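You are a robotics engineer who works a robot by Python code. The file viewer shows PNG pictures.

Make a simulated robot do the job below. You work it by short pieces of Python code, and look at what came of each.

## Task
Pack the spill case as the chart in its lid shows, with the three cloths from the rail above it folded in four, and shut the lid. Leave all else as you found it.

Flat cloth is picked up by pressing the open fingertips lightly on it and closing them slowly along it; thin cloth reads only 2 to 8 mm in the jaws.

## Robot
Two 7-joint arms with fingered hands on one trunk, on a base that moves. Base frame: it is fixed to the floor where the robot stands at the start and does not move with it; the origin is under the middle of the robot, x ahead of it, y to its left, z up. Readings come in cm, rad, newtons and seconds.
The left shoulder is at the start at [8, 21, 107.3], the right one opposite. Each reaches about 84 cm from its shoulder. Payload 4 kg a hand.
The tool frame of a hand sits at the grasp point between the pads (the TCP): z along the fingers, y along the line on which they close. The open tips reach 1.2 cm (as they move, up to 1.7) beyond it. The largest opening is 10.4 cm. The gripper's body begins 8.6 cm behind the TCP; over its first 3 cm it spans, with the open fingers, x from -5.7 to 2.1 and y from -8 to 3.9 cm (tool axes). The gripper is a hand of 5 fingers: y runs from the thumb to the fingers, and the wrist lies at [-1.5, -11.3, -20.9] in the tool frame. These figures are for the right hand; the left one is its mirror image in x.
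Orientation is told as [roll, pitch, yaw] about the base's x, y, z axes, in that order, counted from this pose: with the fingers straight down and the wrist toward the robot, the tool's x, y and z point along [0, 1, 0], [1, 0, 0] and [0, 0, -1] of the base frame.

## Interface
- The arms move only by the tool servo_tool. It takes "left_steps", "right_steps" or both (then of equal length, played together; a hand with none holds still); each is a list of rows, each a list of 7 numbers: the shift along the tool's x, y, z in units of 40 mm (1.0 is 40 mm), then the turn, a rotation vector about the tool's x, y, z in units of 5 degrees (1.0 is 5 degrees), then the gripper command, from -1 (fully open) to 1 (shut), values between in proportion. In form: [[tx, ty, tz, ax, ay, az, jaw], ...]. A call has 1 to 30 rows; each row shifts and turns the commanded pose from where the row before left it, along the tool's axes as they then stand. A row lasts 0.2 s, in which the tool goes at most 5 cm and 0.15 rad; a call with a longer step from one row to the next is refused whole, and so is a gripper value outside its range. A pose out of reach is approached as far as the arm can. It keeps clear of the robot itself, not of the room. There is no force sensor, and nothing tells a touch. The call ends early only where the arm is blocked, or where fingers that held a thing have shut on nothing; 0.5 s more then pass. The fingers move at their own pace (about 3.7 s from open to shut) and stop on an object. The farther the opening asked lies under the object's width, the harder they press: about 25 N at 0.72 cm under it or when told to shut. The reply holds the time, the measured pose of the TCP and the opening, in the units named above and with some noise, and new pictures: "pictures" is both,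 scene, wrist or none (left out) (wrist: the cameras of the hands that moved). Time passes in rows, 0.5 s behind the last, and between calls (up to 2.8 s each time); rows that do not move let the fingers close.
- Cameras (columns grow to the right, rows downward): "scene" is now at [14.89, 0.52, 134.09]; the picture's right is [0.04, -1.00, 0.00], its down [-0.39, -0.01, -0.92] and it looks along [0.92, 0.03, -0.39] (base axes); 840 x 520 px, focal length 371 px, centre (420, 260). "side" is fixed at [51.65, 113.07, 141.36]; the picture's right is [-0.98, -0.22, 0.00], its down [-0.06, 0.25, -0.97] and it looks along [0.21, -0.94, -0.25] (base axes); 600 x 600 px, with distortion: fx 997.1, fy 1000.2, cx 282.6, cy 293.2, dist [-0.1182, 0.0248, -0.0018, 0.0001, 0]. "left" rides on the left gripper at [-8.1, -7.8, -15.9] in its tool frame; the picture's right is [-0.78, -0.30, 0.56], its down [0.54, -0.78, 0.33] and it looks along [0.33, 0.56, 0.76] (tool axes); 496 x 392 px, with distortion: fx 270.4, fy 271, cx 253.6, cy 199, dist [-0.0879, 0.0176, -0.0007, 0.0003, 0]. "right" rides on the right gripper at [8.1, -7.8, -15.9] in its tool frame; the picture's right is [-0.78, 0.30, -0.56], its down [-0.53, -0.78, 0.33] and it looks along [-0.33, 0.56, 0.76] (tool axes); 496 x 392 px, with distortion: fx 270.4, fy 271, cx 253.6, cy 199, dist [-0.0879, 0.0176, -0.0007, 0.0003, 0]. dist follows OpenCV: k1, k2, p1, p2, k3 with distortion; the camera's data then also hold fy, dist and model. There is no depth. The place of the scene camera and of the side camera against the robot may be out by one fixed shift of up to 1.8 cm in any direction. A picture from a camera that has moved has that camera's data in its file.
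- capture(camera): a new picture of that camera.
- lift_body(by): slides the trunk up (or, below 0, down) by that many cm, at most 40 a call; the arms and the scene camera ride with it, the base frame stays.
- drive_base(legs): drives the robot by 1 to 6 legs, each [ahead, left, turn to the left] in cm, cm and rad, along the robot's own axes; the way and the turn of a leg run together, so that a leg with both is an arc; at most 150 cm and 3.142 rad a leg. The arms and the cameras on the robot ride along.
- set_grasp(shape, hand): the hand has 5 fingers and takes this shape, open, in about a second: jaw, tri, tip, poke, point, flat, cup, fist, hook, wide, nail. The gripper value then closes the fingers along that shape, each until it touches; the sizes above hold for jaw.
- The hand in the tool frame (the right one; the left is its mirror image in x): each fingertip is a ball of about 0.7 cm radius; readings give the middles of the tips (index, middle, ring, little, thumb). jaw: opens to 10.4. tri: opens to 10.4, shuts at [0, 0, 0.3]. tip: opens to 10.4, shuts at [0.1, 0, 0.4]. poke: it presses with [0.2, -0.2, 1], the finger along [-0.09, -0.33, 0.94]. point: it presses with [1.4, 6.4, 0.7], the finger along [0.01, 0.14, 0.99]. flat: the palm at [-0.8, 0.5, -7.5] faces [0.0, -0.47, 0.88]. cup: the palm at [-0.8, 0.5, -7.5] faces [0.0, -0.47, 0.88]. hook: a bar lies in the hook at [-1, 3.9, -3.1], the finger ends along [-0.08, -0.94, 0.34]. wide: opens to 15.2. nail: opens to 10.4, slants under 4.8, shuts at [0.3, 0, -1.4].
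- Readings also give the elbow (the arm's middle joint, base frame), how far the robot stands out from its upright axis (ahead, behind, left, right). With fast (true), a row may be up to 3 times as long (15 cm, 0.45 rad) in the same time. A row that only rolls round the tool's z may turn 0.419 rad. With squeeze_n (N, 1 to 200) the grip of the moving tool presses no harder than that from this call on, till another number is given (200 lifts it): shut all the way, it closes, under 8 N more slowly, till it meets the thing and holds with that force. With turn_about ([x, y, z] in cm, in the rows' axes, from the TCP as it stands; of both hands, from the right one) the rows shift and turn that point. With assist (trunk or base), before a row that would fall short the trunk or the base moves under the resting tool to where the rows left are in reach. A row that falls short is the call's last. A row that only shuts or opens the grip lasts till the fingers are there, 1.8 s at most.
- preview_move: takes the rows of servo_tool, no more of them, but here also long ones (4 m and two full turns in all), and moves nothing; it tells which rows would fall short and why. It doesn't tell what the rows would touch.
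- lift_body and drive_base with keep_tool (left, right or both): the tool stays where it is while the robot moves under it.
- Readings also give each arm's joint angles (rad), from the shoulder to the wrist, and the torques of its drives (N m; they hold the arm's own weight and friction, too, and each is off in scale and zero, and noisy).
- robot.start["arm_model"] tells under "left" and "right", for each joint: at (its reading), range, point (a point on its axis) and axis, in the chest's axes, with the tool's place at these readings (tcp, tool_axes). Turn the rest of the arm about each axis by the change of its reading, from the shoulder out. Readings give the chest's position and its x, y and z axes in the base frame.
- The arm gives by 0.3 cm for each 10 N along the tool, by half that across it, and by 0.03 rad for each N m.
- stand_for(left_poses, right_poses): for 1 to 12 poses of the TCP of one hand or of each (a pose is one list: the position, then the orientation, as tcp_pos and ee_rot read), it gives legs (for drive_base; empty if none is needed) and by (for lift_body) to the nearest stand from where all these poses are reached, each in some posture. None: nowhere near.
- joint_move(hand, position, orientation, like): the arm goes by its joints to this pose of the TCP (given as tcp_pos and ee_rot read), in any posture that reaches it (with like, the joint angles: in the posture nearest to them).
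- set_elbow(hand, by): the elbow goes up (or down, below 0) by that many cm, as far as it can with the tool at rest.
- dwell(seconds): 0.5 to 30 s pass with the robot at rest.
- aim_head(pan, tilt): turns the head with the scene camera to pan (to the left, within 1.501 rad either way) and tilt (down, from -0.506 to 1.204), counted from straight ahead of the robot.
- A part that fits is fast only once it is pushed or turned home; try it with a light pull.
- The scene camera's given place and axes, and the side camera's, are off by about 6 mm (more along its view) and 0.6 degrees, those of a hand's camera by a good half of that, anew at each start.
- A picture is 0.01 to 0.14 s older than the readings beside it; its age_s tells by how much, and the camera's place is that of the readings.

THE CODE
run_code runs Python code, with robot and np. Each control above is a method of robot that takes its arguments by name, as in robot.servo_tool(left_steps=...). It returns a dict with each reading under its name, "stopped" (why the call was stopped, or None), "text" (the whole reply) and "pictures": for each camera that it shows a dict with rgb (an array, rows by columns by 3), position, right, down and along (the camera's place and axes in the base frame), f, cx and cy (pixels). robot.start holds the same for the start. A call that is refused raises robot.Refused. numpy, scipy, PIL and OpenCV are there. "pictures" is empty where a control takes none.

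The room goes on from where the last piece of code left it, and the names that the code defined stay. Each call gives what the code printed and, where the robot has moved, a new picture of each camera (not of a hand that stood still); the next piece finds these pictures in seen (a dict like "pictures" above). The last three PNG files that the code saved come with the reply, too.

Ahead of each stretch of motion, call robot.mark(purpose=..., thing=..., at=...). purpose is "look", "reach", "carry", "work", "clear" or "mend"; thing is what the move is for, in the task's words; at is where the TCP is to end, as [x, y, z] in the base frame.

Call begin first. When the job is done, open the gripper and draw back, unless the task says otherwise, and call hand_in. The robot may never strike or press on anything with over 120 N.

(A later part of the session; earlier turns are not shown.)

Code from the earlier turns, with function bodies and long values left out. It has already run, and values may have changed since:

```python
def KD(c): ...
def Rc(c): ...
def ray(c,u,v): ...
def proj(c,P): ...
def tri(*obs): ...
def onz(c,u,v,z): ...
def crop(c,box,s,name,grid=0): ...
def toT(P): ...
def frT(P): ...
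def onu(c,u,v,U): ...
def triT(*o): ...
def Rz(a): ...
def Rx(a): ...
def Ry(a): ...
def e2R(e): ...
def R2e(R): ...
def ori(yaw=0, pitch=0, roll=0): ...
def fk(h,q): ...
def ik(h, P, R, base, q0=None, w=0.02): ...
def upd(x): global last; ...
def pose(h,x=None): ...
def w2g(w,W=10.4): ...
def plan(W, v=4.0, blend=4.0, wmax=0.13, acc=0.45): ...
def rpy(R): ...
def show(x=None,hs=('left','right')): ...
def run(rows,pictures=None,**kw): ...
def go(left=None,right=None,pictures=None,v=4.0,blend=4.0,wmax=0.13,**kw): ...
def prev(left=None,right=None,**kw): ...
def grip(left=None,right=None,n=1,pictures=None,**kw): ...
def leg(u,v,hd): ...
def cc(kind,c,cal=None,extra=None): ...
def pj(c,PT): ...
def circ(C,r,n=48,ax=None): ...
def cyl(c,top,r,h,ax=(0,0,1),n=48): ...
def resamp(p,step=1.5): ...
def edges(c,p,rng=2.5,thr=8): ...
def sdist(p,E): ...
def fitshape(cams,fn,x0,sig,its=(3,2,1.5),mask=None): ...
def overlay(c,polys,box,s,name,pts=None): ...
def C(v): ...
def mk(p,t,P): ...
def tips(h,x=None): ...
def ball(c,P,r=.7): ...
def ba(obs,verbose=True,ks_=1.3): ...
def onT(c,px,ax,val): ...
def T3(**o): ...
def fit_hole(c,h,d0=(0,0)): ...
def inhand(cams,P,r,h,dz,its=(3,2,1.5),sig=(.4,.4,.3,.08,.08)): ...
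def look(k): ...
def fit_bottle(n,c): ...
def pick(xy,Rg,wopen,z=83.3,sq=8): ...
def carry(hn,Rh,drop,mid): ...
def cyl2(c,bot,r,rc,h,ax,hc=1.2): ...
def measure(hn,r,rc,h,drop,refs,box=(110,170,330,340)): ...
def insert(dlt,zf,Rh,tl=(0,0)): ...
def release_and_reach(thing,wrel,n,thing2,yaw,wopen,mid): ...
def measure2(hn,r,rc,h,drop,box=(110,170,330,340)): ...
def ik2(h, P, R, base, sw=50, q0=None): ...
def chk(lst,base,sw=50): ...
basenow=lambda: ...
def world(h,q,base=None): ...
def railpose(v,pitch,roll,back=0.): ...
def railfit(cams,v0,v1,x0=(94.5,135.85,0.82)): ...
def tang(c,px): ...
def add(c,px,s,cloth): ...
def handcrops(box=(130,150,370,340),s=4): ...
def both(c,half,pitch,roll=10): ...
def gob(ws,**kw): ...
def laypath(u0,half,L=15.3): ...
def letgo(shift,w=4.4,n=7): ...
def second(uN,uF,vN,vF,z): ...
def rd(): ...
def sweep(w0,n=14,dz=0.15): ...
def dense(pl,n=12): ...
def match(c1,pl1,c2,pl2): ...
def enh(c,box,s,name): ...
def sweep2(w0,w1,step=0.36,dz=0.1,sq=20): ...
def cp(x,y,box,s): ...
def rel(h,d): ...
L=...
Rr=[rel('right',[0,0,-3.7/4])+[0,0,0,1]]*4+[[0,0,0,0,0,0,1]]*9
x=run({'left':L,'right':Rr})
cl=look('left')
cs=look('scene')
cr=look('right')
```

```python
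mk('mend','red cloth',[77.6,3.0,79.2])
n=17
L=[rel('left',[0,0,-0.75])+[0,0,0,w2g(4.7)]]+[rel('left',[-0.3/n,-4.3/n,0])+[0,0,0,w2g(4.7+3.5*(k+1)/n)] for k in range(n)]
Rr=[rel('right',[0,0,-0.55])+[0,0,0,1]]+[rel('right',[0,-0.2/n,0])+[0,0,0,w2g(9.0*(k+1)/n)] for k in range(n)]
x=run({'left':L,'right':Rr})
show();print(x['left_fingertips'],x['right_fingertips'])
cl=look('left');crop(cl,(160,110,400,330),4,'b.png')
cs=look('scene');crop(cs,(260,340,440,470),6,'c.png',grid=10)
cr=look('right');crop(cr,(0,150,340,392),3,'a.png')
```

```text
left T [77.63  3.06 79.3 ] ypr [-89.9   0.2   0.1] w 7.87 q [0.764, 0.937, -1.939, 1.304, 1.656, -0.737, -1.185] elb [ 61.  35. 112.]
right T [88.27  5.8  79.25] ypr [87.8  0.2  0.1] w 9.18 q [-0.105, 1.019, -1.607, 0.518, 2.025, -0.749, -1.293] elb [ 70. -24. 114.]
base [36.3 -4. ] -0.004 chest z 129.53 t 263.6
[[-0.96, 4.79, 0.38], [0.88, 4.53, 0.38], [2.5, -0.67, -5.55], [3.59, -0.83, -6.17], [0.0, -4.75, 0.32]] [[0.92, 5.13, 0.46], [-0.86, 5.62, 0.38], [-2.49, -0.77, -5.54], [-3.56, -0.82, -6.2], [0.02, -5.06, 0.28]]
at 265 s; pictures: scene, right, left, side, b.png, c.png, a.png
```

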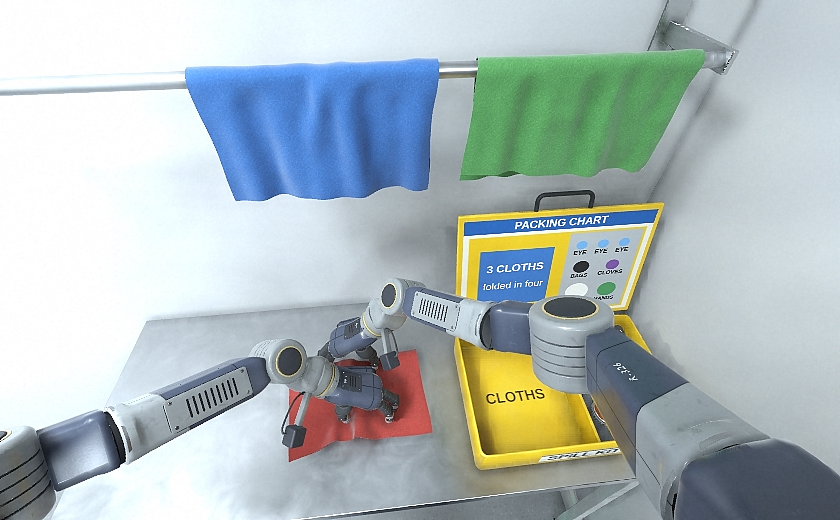

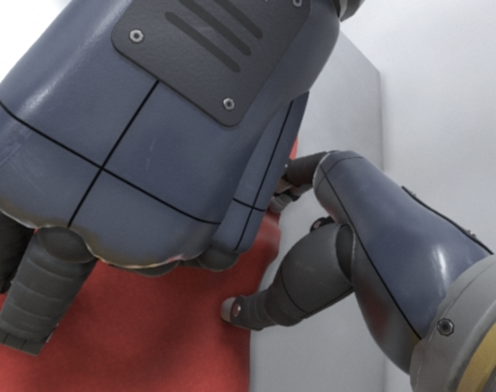

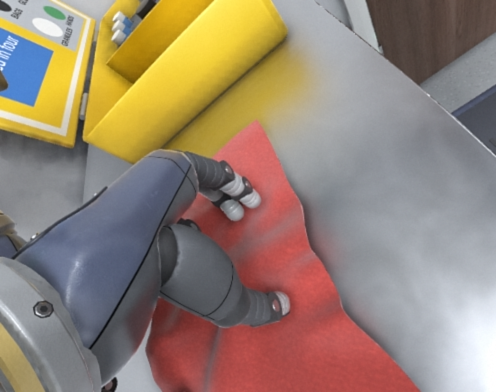

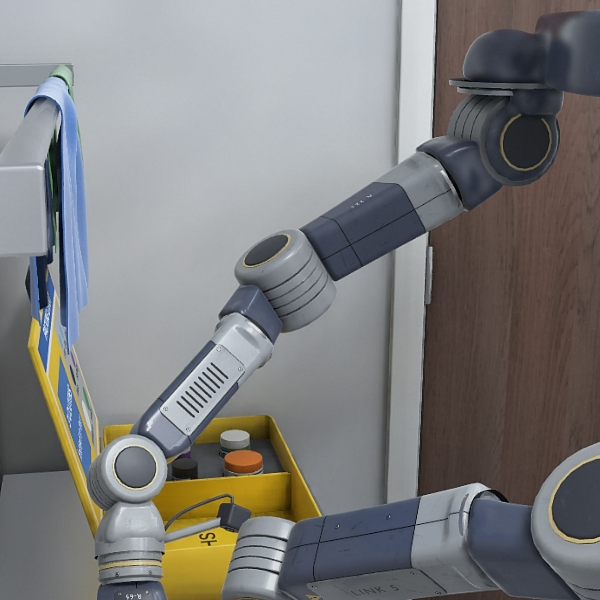

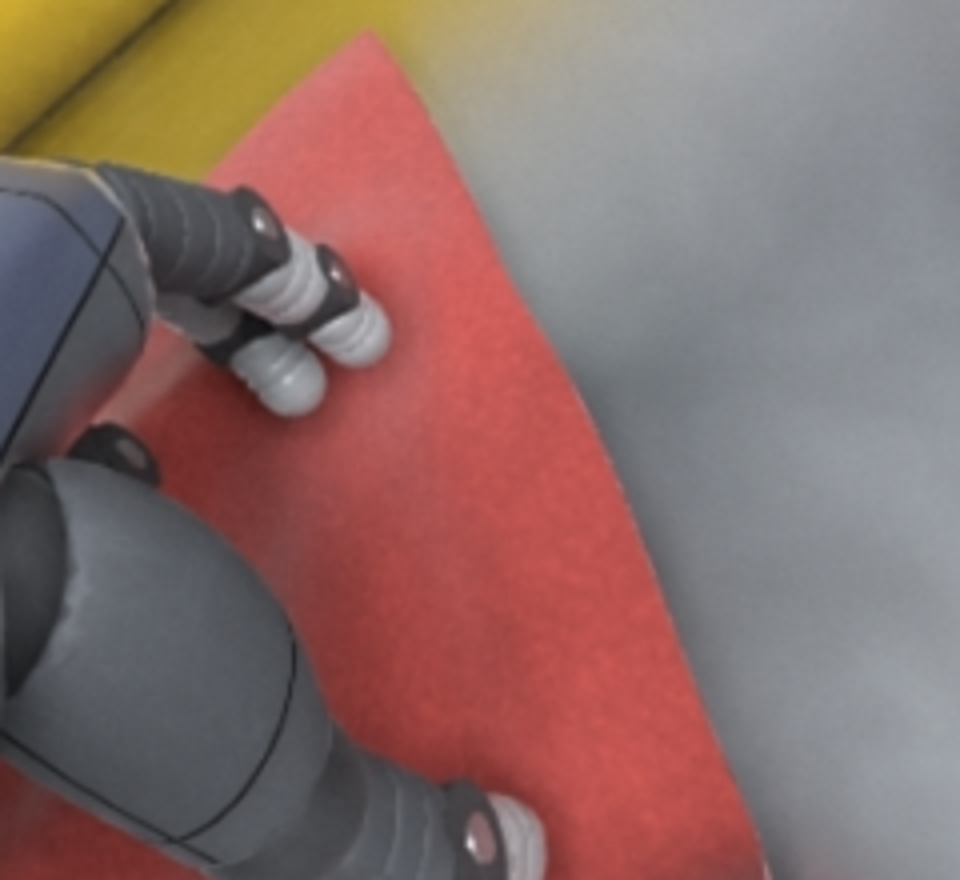

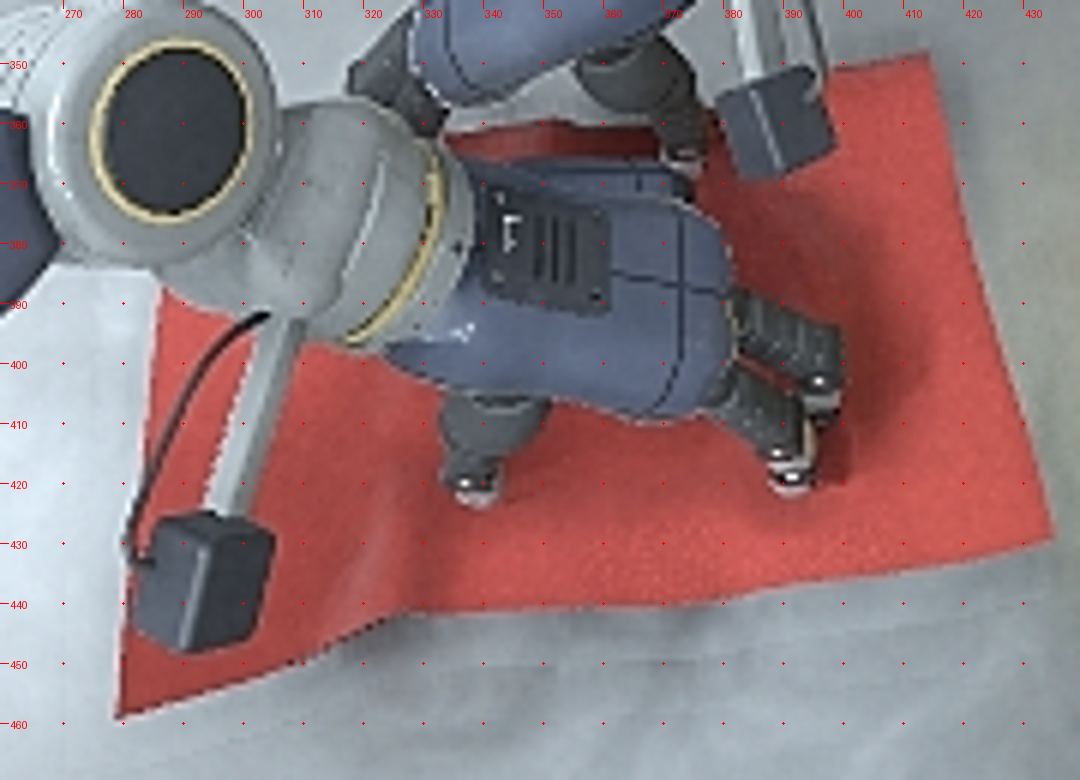

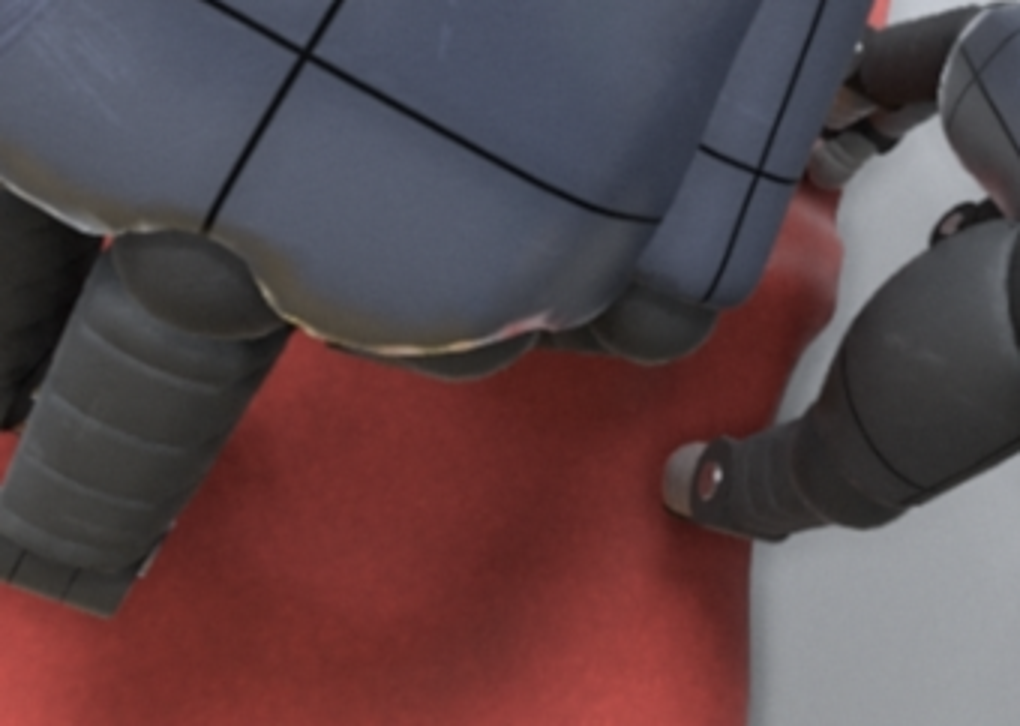

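```python
for p in [(278.5,459.3),(283,420),(286.3,388),(310,450),(325,442),(350,441),(375,440),(435,429.3),(423,388),(414.3,348),(400,351),(365,361),(352,359),(336,362)]:
    print(p,onT(cs,p,2,78.4).round(1))
for p in [(250,385),(250,335),(262,285),(279,228),(293,160)]:
    print('r',p,onT(cr,p,2,78.4).round(1))
for p in [(252,118),(305,210),(350,320),(415,390),(146,345),(160,390)]:
    print('l',p,onT(cl,p,2,78.4).round(1))
```

```text
(278.5, 459.3) [72.  19.1 78.4]
(283, 420) [79.1 19.3 78.4]
(286.3, 388) [85.6 19.6 78.4]
(310, 450) [73.  13.6 78.4]
(325, 442) [74.1 10.9 78.4]
(350, 441) [73.8  6.3 78.4]
(375, 440) [73.5  1.6 78.4]
(435, 429.3) [74.2 -9.8 78.4]
(423, 388) [82.6 -8.4 78.4]
(414.3, 348) [92.1 -7.5 78.4]
(400, 351) [91.7 -4.3 78.4]
(365, 361) [90.   3.5 78.4]
(352, 359) [90.8  6.3 78.4]
(336, 362) [90.5  9.7 78.4]
r (250, 385) [91.2 -2.3 78.4]
r (250, 335) [90.3  0.5 78.4]
r (262, 285) [90.3  4.1 78.4]
r (279, 228) [90.5  9.1 78.4]
r (293, 160) [90.3 16.9 78.4]
l (252, 118) [74.1 -9.4 78.4]
l (305, 210) [73.5  1.9 78.4]
l (350, 320) [74.   9.4 78.4]
l (415, 390) [72.5 13.4 78.4]
l (146, 345) [91.7  5.1 78.4]
l (160, 390) [90.5  9.  78.4]
at 265 s; pictures: none, as the robot has not moved
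```

```python
mk('mend','red cloth',[78.4,5.5,80.3])
PL,RL=pose('left');PR,RR=pose('right')
L=[(PL+[0,0,1.2],RL,7.9),(np.array([78.4,5.5,80.5]),RL,7.2)]
Rr=[(PR+[0,0,1.2],RR,9.0),(np.array([88.6,5.9,80.45]),RR,7.2)]
x=prev(left=L,right=Rr,v=0.8,blend=0.3)
if 'every row is in reach' in x['text']:
    x=go(left=L,right=Rr,v=0.8,blend=0.3)
show();print(x['left_fingertips'],x['right_fingertips'])
cl=look('left');crop(cl,(130,100,430,392),3,'b.png')
cs=look('scene');crop(cs,(260,340,440,470),6,'c.png',grid=10)
cr=look('right');crop(cr,(0,150,340,392),3,'a.png')
```

```text
5 rows: every row is in reach
left fingertips at the last pose, as now bent (base frame): [[70.5, 32.1, 79.8], [72.1, 32.9, 79.9], [71.7, 38.0, 86.3], [72.7, 38.4, 86.9], [68.1, 39.9, 79.9]]
right fingertips at the last pose, as now bent (base frame): [[76.4, 44.6, 80.0], [78.1, 45.5, 80.0], [81.6, 40.9, 86.2], [82.6, 41.2, 86.8], [80.6, 36.5, 79.9]]
left T [78.36  5.51 80.35] ypr [-90.    0.2   0.1] w 7.26 q [0.822, 0.967, -1.93, 1.314, 1.698, -0.785, -1.243] elb [ 60.  37. 113.]
right T [88.65  5.85 80.36] ypr [87.8  0.2  0.1] w 7.33 q [-0.089, 1.038, -1.613, 0.55, 2.007, -0.757, -1.264] elb [ 70. -25. 114.]
base [36.3 -4. ] -0.004 chest z 129.59 t 266.2
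[[-0.85, 4.17, 0.38], [0.85, 4.15, 0.41], [2.51, -0.69, -5.43], [3.59, -0.83, -6.17], [-0.01, -4.13, 0.29]] [[0.87, 4.12, 0.46], [-0.98, 4.27, 0.47], [-2.55, -0.71, -5.58], [-3.56, -0.82, -6.2], [0.01, -4.25, 0.43]]
at 266 s; pictures: scene, right, left, side, b.png, c.png, a.png
```

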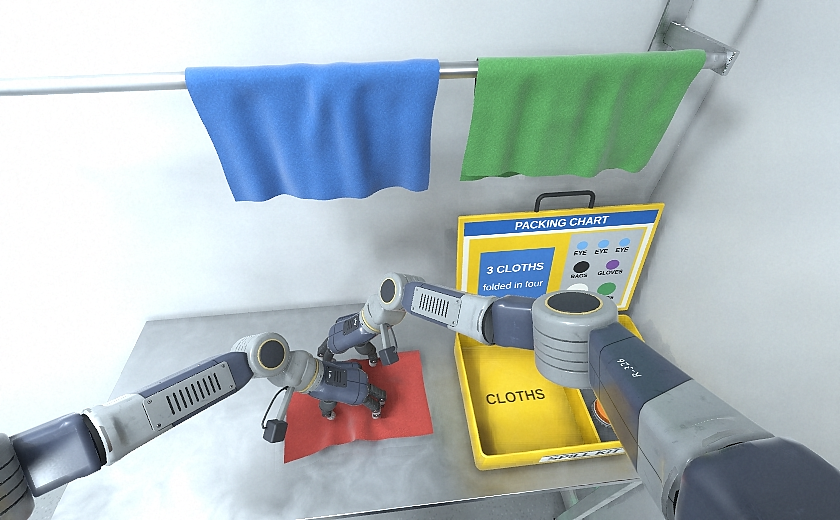

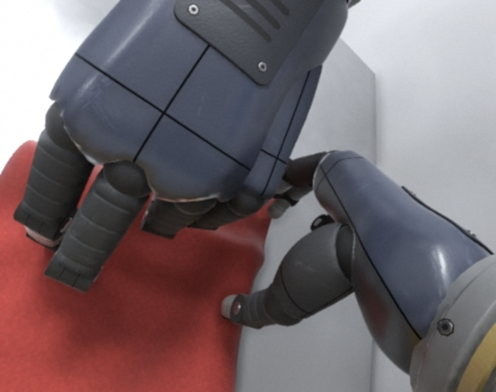

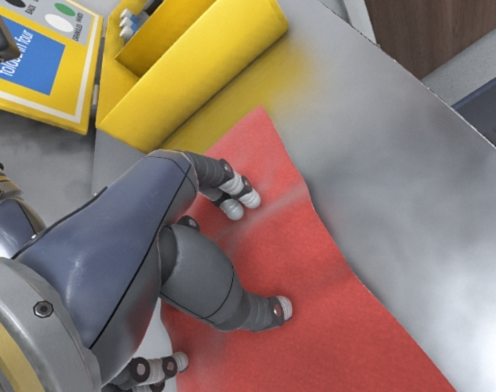

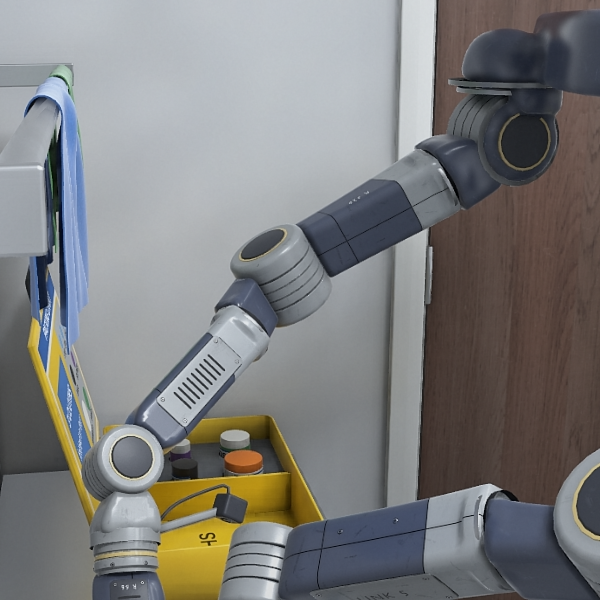

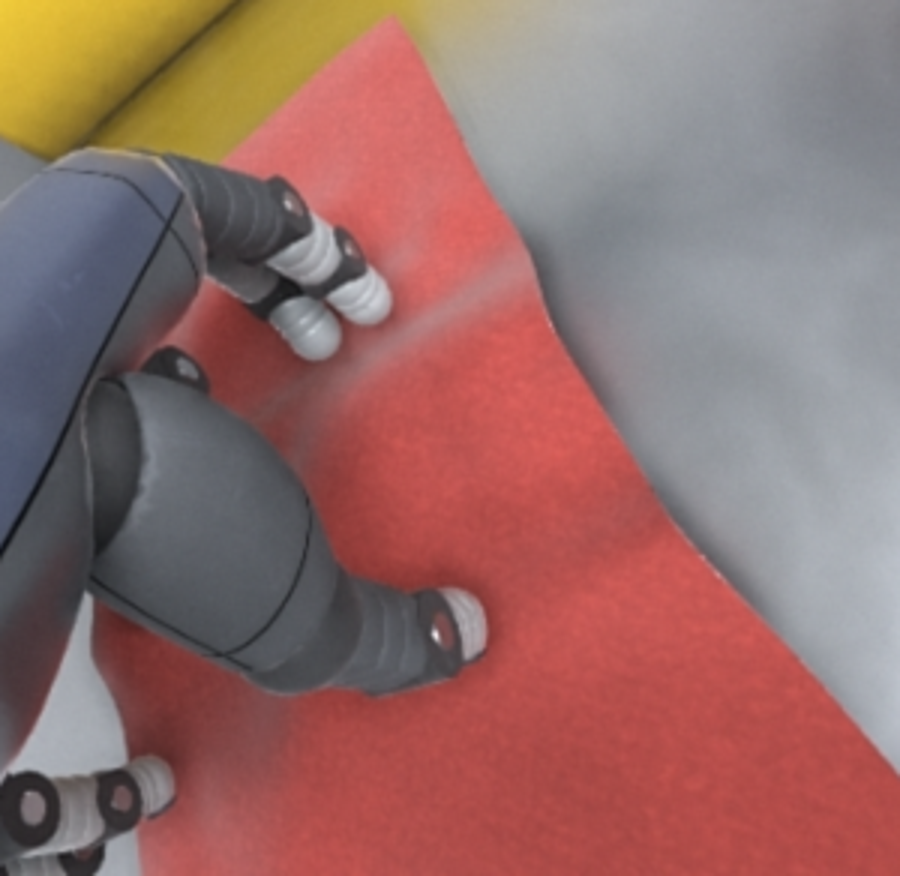

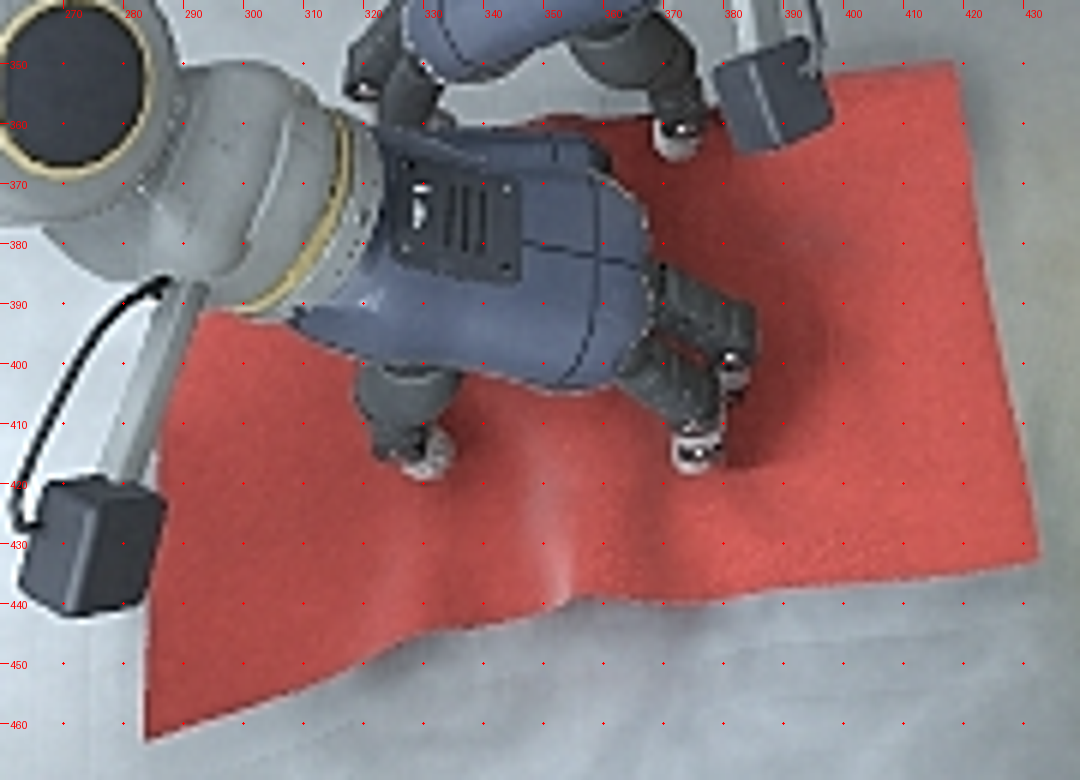

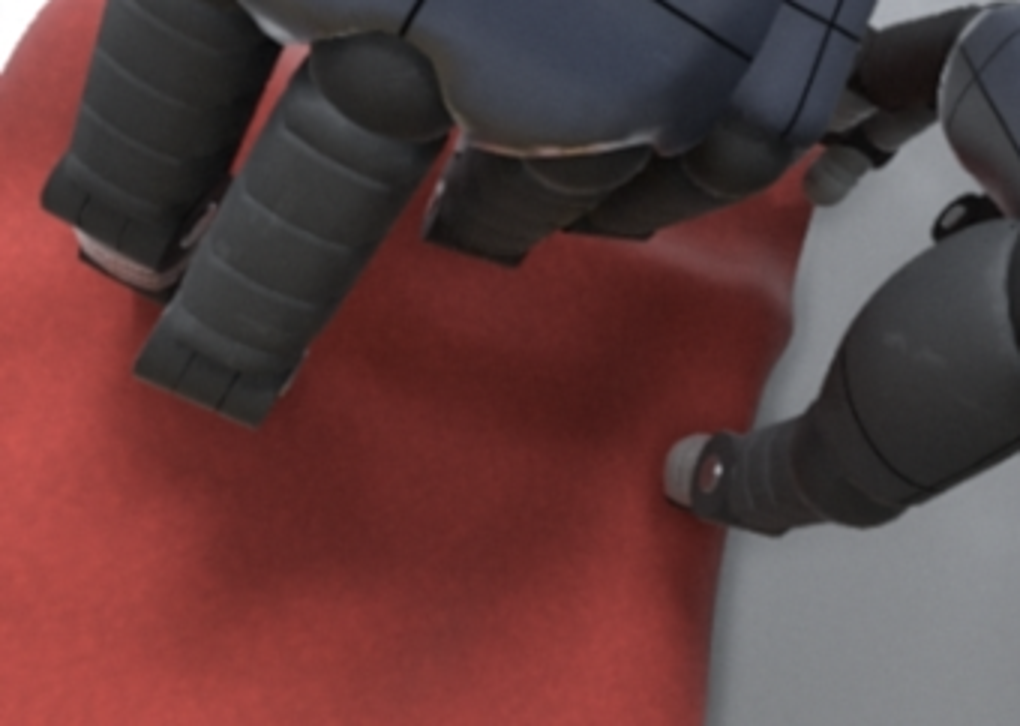

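```python
for p in [(283.3,463),(285.5,418),(288,405),(330,445),(354,439),(375,440),(433,432.7),(427.5,405),(421.5,372),(418.6,349.3),(365,359),(346,360)]:
    print(p,onT(cs,p,2,78.4).round(1))
for p in [(235,385),(241,330),(252,290),(263,255),(269,220),(271,200)]:
    print('r',p,onT(cr,p,2,78.4).round(1))
for p in [(261,105),(306,185),(350,268),(430,360),(161,310),(173,350),(177,390)]:
    print('l',p,onT(cl,p,2,78.4).round(1))
print(tips('left')[[0,1,4]].round(1),tips('right')[[0,1,4]].round(1))
```

```text
(283.3, 463) [71.4 18.1 78.4]
(285.5, 418) [79.5 18.9 78.4]
(288, 405) [82.  18.8 78.4]
(330, 445) [73.5 10.  78.4]
(354, 439) [74.1  5.5 78.4]
(375, 440) [73.5  1.6 78.4]
(433, 432.7) [73.7 -9.3 78.4]
(427.5, 405) [79.1 -8.9 78.4]
(421.5, 372) [86.2 -8.5 78.4]
(418.6, 349.3) [91.7 -8.4 78.4]
(365, 359) [90.6  3.4 78.4]
(346, 360) [90.8  7.6 78.4]
r (235, 385) [91.2 -2.6 78.4]
r (241, 330) [90.5  0.8 78.4]
r (252, 290) [90.5  3.8 78.4]
r (263, 255) [90.7  6.8 78.4]
r (269, 220) [90.4 10.  78.4]
r (271, 200) [90.  12.  78.4]
l (261, 105) [73.7 -8.9 78.4]
l (306, 185) [73.6  2.  78.4]
l (350, 268) [73.6  9.  78.4]
l (430, 360) [72.1 15.  78.4]
l (161, 310) [91.2  4.8 78.4]
l (173, 350) [90.3  8.7 78.4]
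l (177, 390) [90.5 11.8 78.4]
[[77.5  1.3 80. ]
 [79.2  1.4 80. ]
 [78.4  9.6 80. ]] [[87.9 10.  79.9]
 [89.8 10.1 79.9]
 [88.5  1.6 79.9]]
at 266 s; pictures: none, as the robot has not moved
```

```python
def pinch2(PN,PF,w0,step=0.4,sq=20,dz=0.1):
    PL,_=pose('left');PR,_=pose('right');rows={}
    n=int(np.ceil(w0/step))
    for h,P,Q in(('left',PL,PN),('right',PR,PF)):
        d=np.array(Q,float)-P
        rows[h]=[rel(h,[d[0]*.8,d[1]*.8,d[2]*.5])+[0,0,0,w2g(w0)],rel(h,[d[0]*.2,d[1]*.2,d[2]*.5])+[0,0,0,w2g(w0)],[0,0,0.002,0,0,0,w2g(w0)]]
        rows[h]+=[[0,0,dz/n/4,0,0,0,w2g(w0*(1-(k+1)/n))] for k in range(n)]+[[0,0,0,0,0,0,1]]
    return run(rows,squeeze_n=sq)
mk('work','red cloth',[78.3,5.05,79.2])
x=pinch2([78.3,5.05,79.12],[88.4,5.2,79.12],7.2)
show();print(x['left_fingertips'],x['right_fingertips'])
cl=look('left');crop(cl,(130,100,430,392),3,'b.png')
cs=look('scene');crop(cs,(260,340,440,470),6,'c.png',grid=10)
cr=look('right');crop(cr,(0,150,340,392),3,'a.png')
```

```text
left T [78.4   4.88 79.27] ypr [-89.8   0.4   0.2] w 0.77 q [0.799, 0.935, -1.92, 1.272, 1.696, -0.773, -1.265] elb [ 60.  36. 112.]
right T [88.45  5.24 79.23] ypr [87.7  0.5  0. ] w 0.9 q [-0.093, 1.011, -1.587, 0.517, 2.012, -0.757, -1.311] elb [ 70. -25. 114.]
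base [36.3 -4. ] -0.004 chest z 129.6 t 277.9
[[-0.94, 1.08, 0.36], [0.83, 1.0, 0.27], [2.54, -0.51, -6.47], [3.7, -0.51, -7.01], [0.06, -0.65, 0.15]] [[0.86, 1.05, 0.3], [-1.0, 0.98, 0.32], [-2.6, -0.54, -6.52], [-3.72, -0.56, -7.01], [0.07, -0.65, 0.16]]
at 278 s; pictures: scene, right, left, side, b.png, c.png, a.png
```

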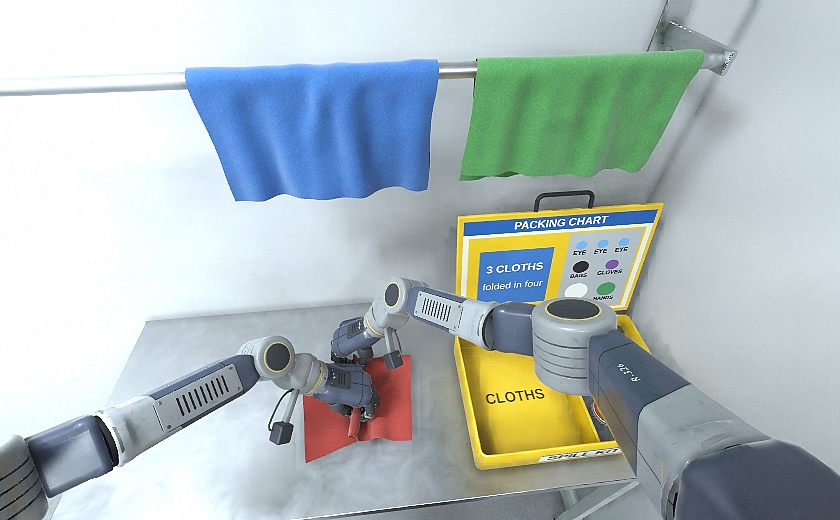

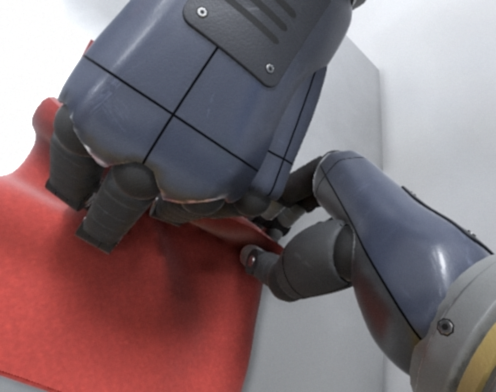

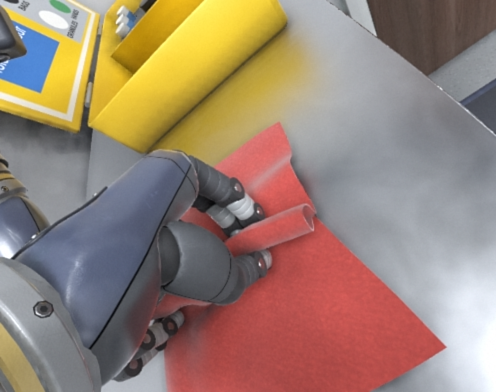

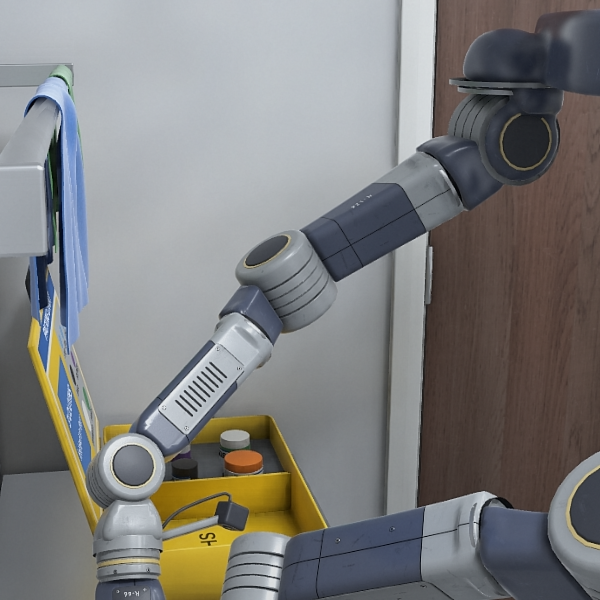

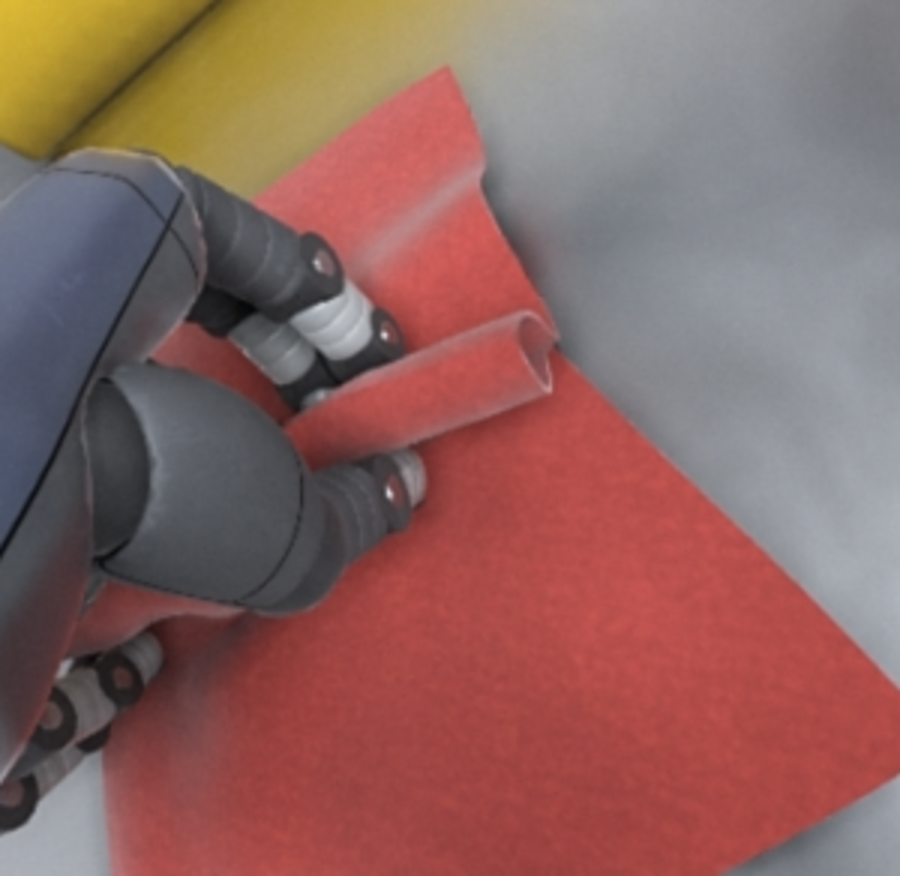

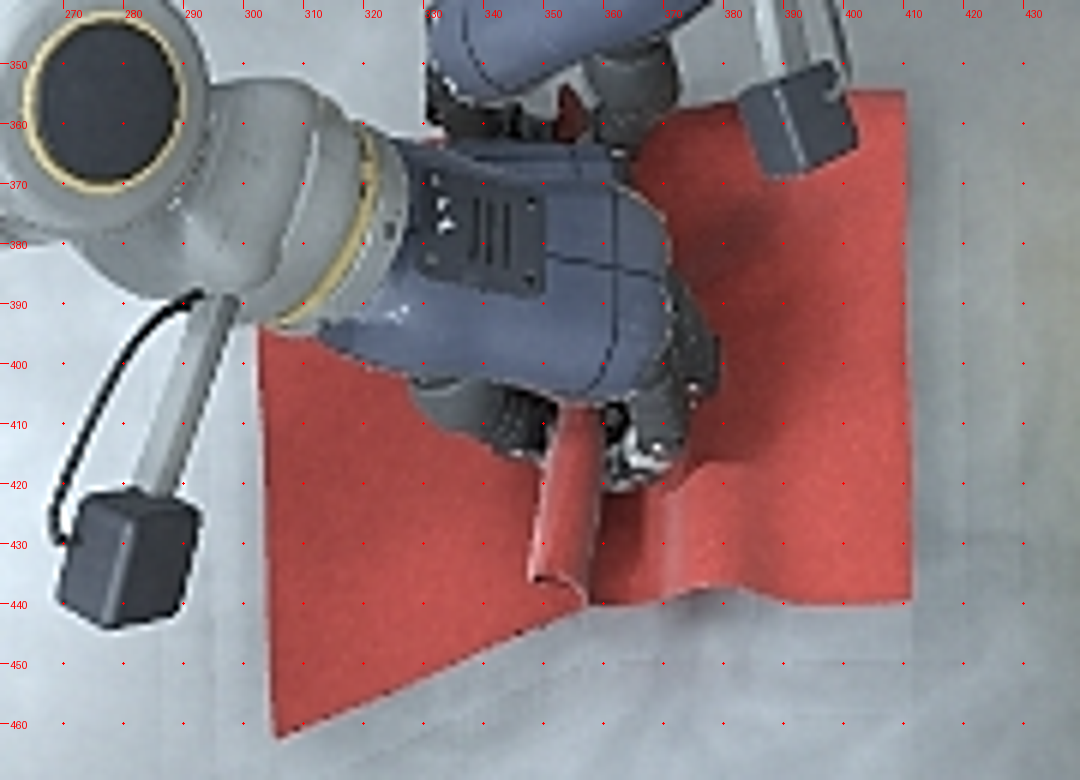

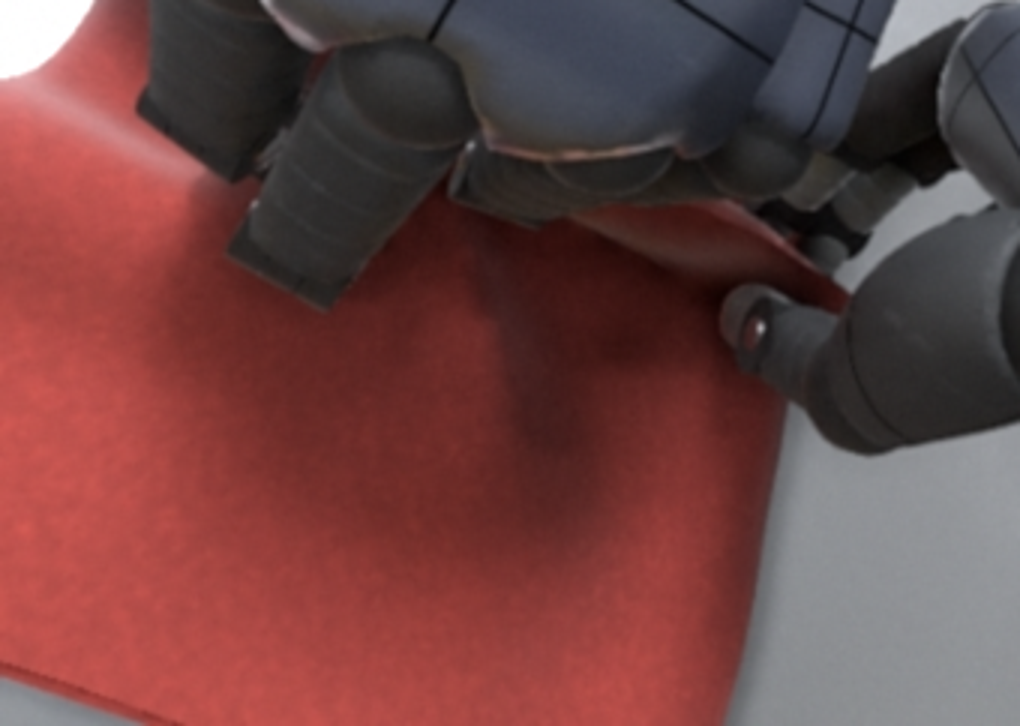

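```python
for p in [(305,463),(303.5,420),(302.3,394),(411.5,439.5),(411,400),(410.3,354.5)]:
    print(p,onT(cs,p,2,78.4).round(1))
mk('work','red cloth',[78.3,5,85])
PL,RL=pose('left');PR,RR=pose('right')
x=go(left=[(PL+[-1,0,6],RL,None)],right=[(PR+[-1,0,6],RR,None)],v=1.0)
show();print(x['left_fingertips'],x['right_fingertips'])
cl=look('left');crop(cl,(130,100,430,392),3,'b.png')
cs=look('scene');crop(cs,(260,340,440,470),6,'c.png',grid=10)
cr=look('right');crop(cr,(0,150,340,392),3,'a.png')
```

```text
(305, 463) [70.9 14.2 78.4]
(303.5, 420) [78.6 15.3 78.4]
(302.3, 394) [84.  16.2 78.4]
(411.5, 439.5) [72.8 -5.2 78.4]
(411, 400) [80.4 -5.8 78.4]
(410.3, 354.5) [90.6 -6.5 78.4]
left T [77.29  4.97 84.9 ] ypr [-90.    0.1   0.1] w 0.51 q [0.862, 1.059, -1.934, 1.489, 1.658, -0.801, -1.086] elb [ 60.  38. 116.]
right T [87.35  5.16 84.95] ypr [87.8  0.2 -0. ] w 0.83 q [0.061, 1.129, -1.717, 0.838, 1.918, -0.735, -1.038] elb [ 71. -29. 117.]
base [36.3 -4. ] -0.004 chest z 129.55 t 279.8
[[-0.73, 1.0, 0.28], [0.83, 1.0, 0.27], [2.51, -0.3, -6.6], [3.7, -0.51, -7.01], [0.06, -0.65, 0.15]] [[0.86, 1.05, 0.3], [-1.03, 0.91, 0.24], [-2.6, -0.54, -6.52], [-3.72, -0.56, -7.01], [0.07, -0.65, 0.16]]
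at 280 s; pictures: scene, right, left, side, b.png, c.png, a.png
```

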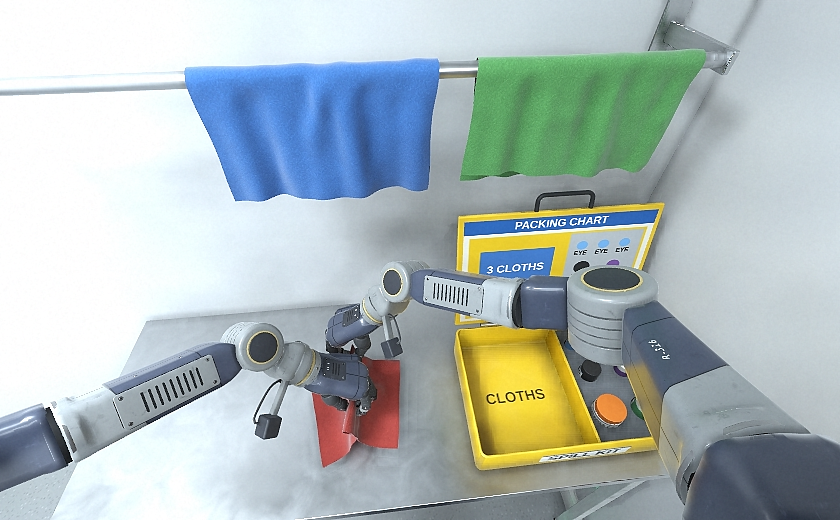

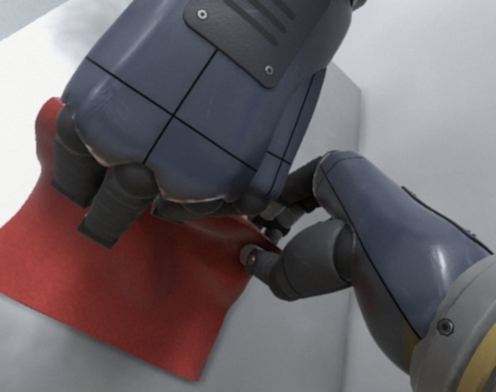

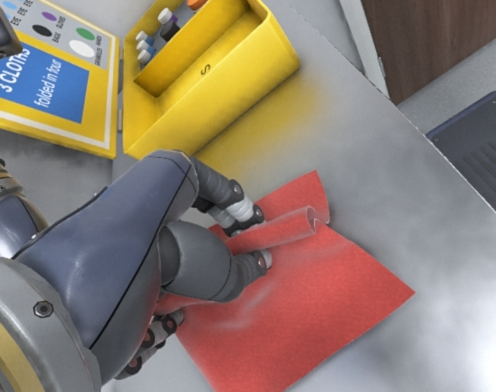

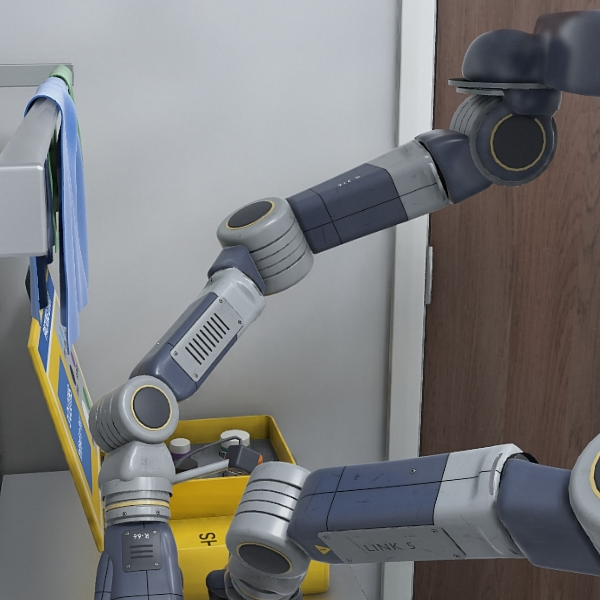

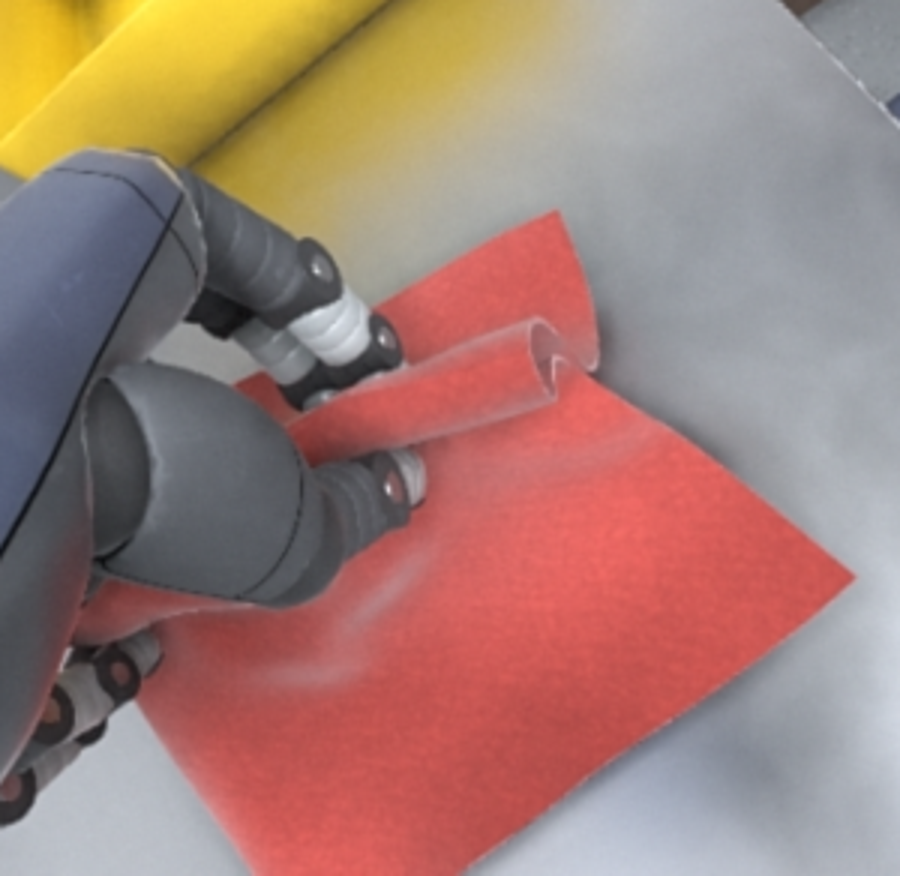

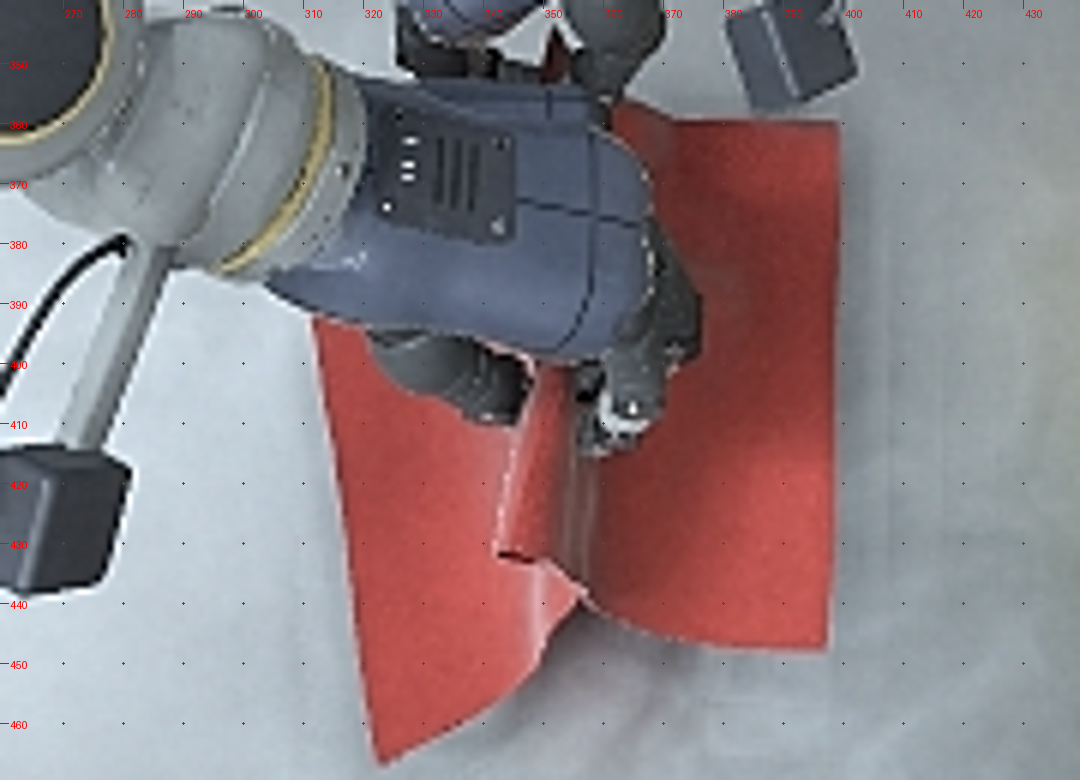

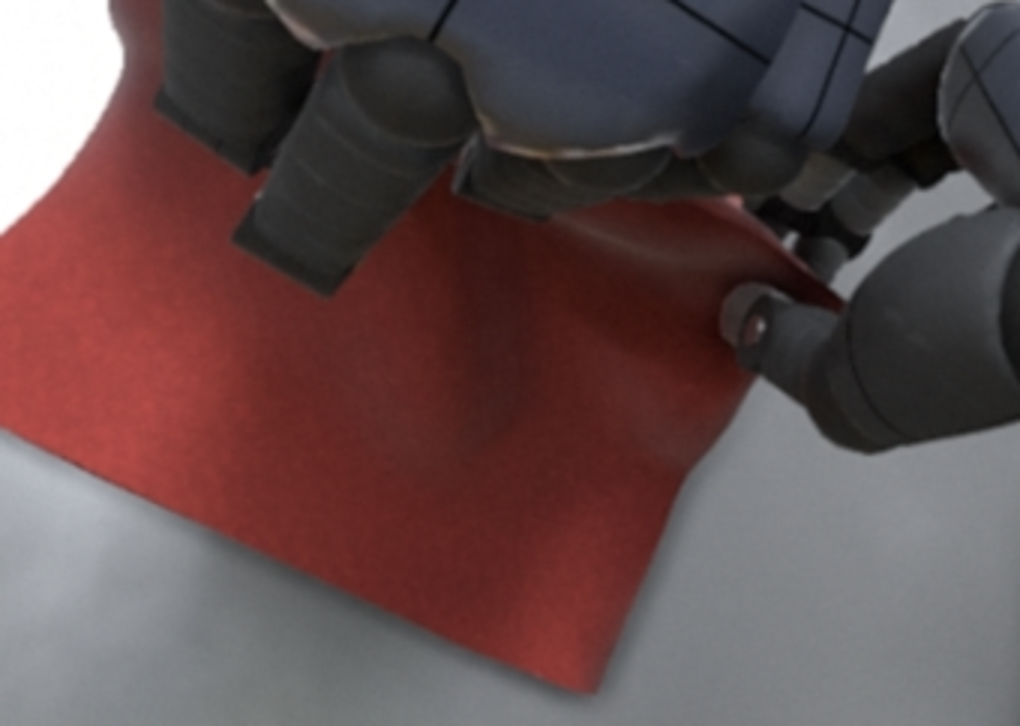

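```python
mk('carry','red cloth',[74.8,-5,93.5])
PL,RL=pose('left');PR,RR=pose('right');D=PR-PL
def two(ps,ws=None): 
    ws=ws or [None]*len(ps)
    return dict(left=[(np.array(p,float),RL,w) for p,w in zip(ps,ws)],right=[(np.array(p,float)+D,RR,w) for p,w in zip(ps,ws)])
x=prev(**two([[76,4,91.5],[74.8,-5,93.5],[74.8,-17,91],[74.8,-27,84],[74.8,-30,82],[74.8,-33,83.5]]),v=2.0,blend=3)
x=go(**two([[76,4.3,91.5],[74.8,-5,93.5]]),v=1.8,blend=3)
show()
cl=look('left');crop(cl,(130,100,430,392),3,'b.png')
cs=look('scene');crop(cs,(320,330,500,490),6,'c.png',grid=10)
cr=look('right');crop(cr,(0,100,340,392),3,'a.png')
```

```text
24 rows: every row is in reach
left fingertips at the last pose, as now bent (base frame): [[81.5, -1.6, 83.3], [82.9, -1.0, 83.3], [83.9, 1.0, 90.2], [85.0, 1.6, 90.6], [81.5, 0.3, 83.4]]
right fingertips at the last pose, as now bent (base frame): [[89.8, 4.4, 83.2], [91.5, 5.0, 83.3], [93.5, 4.2, 90.0], [94.5, 4.5, 90.5], [91.0, 3.2, 83.4]]
left T [74.84 -4.9  93.49] ypr [-90.    0.2   0.1] w 0.54 q [0.6, 1.23, -1.843, 1.703, 1.508, -0.771, -0.538] elb [ 67.  35. 120.]
right T [84.89 -4.82 93.55] ypr [87.8  0.2  0.1] w 0.83 q [0.476, 1.321, -1.805, 1.323, 1.894, -0.808, -0.902] elb [ 69. -40. 122.]
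base [36.3 -4. ] -0.004 chest z 129.49 t 282.9
at 284 s; pictures: scene, right, left, side, b.png, c.png, a.png
```

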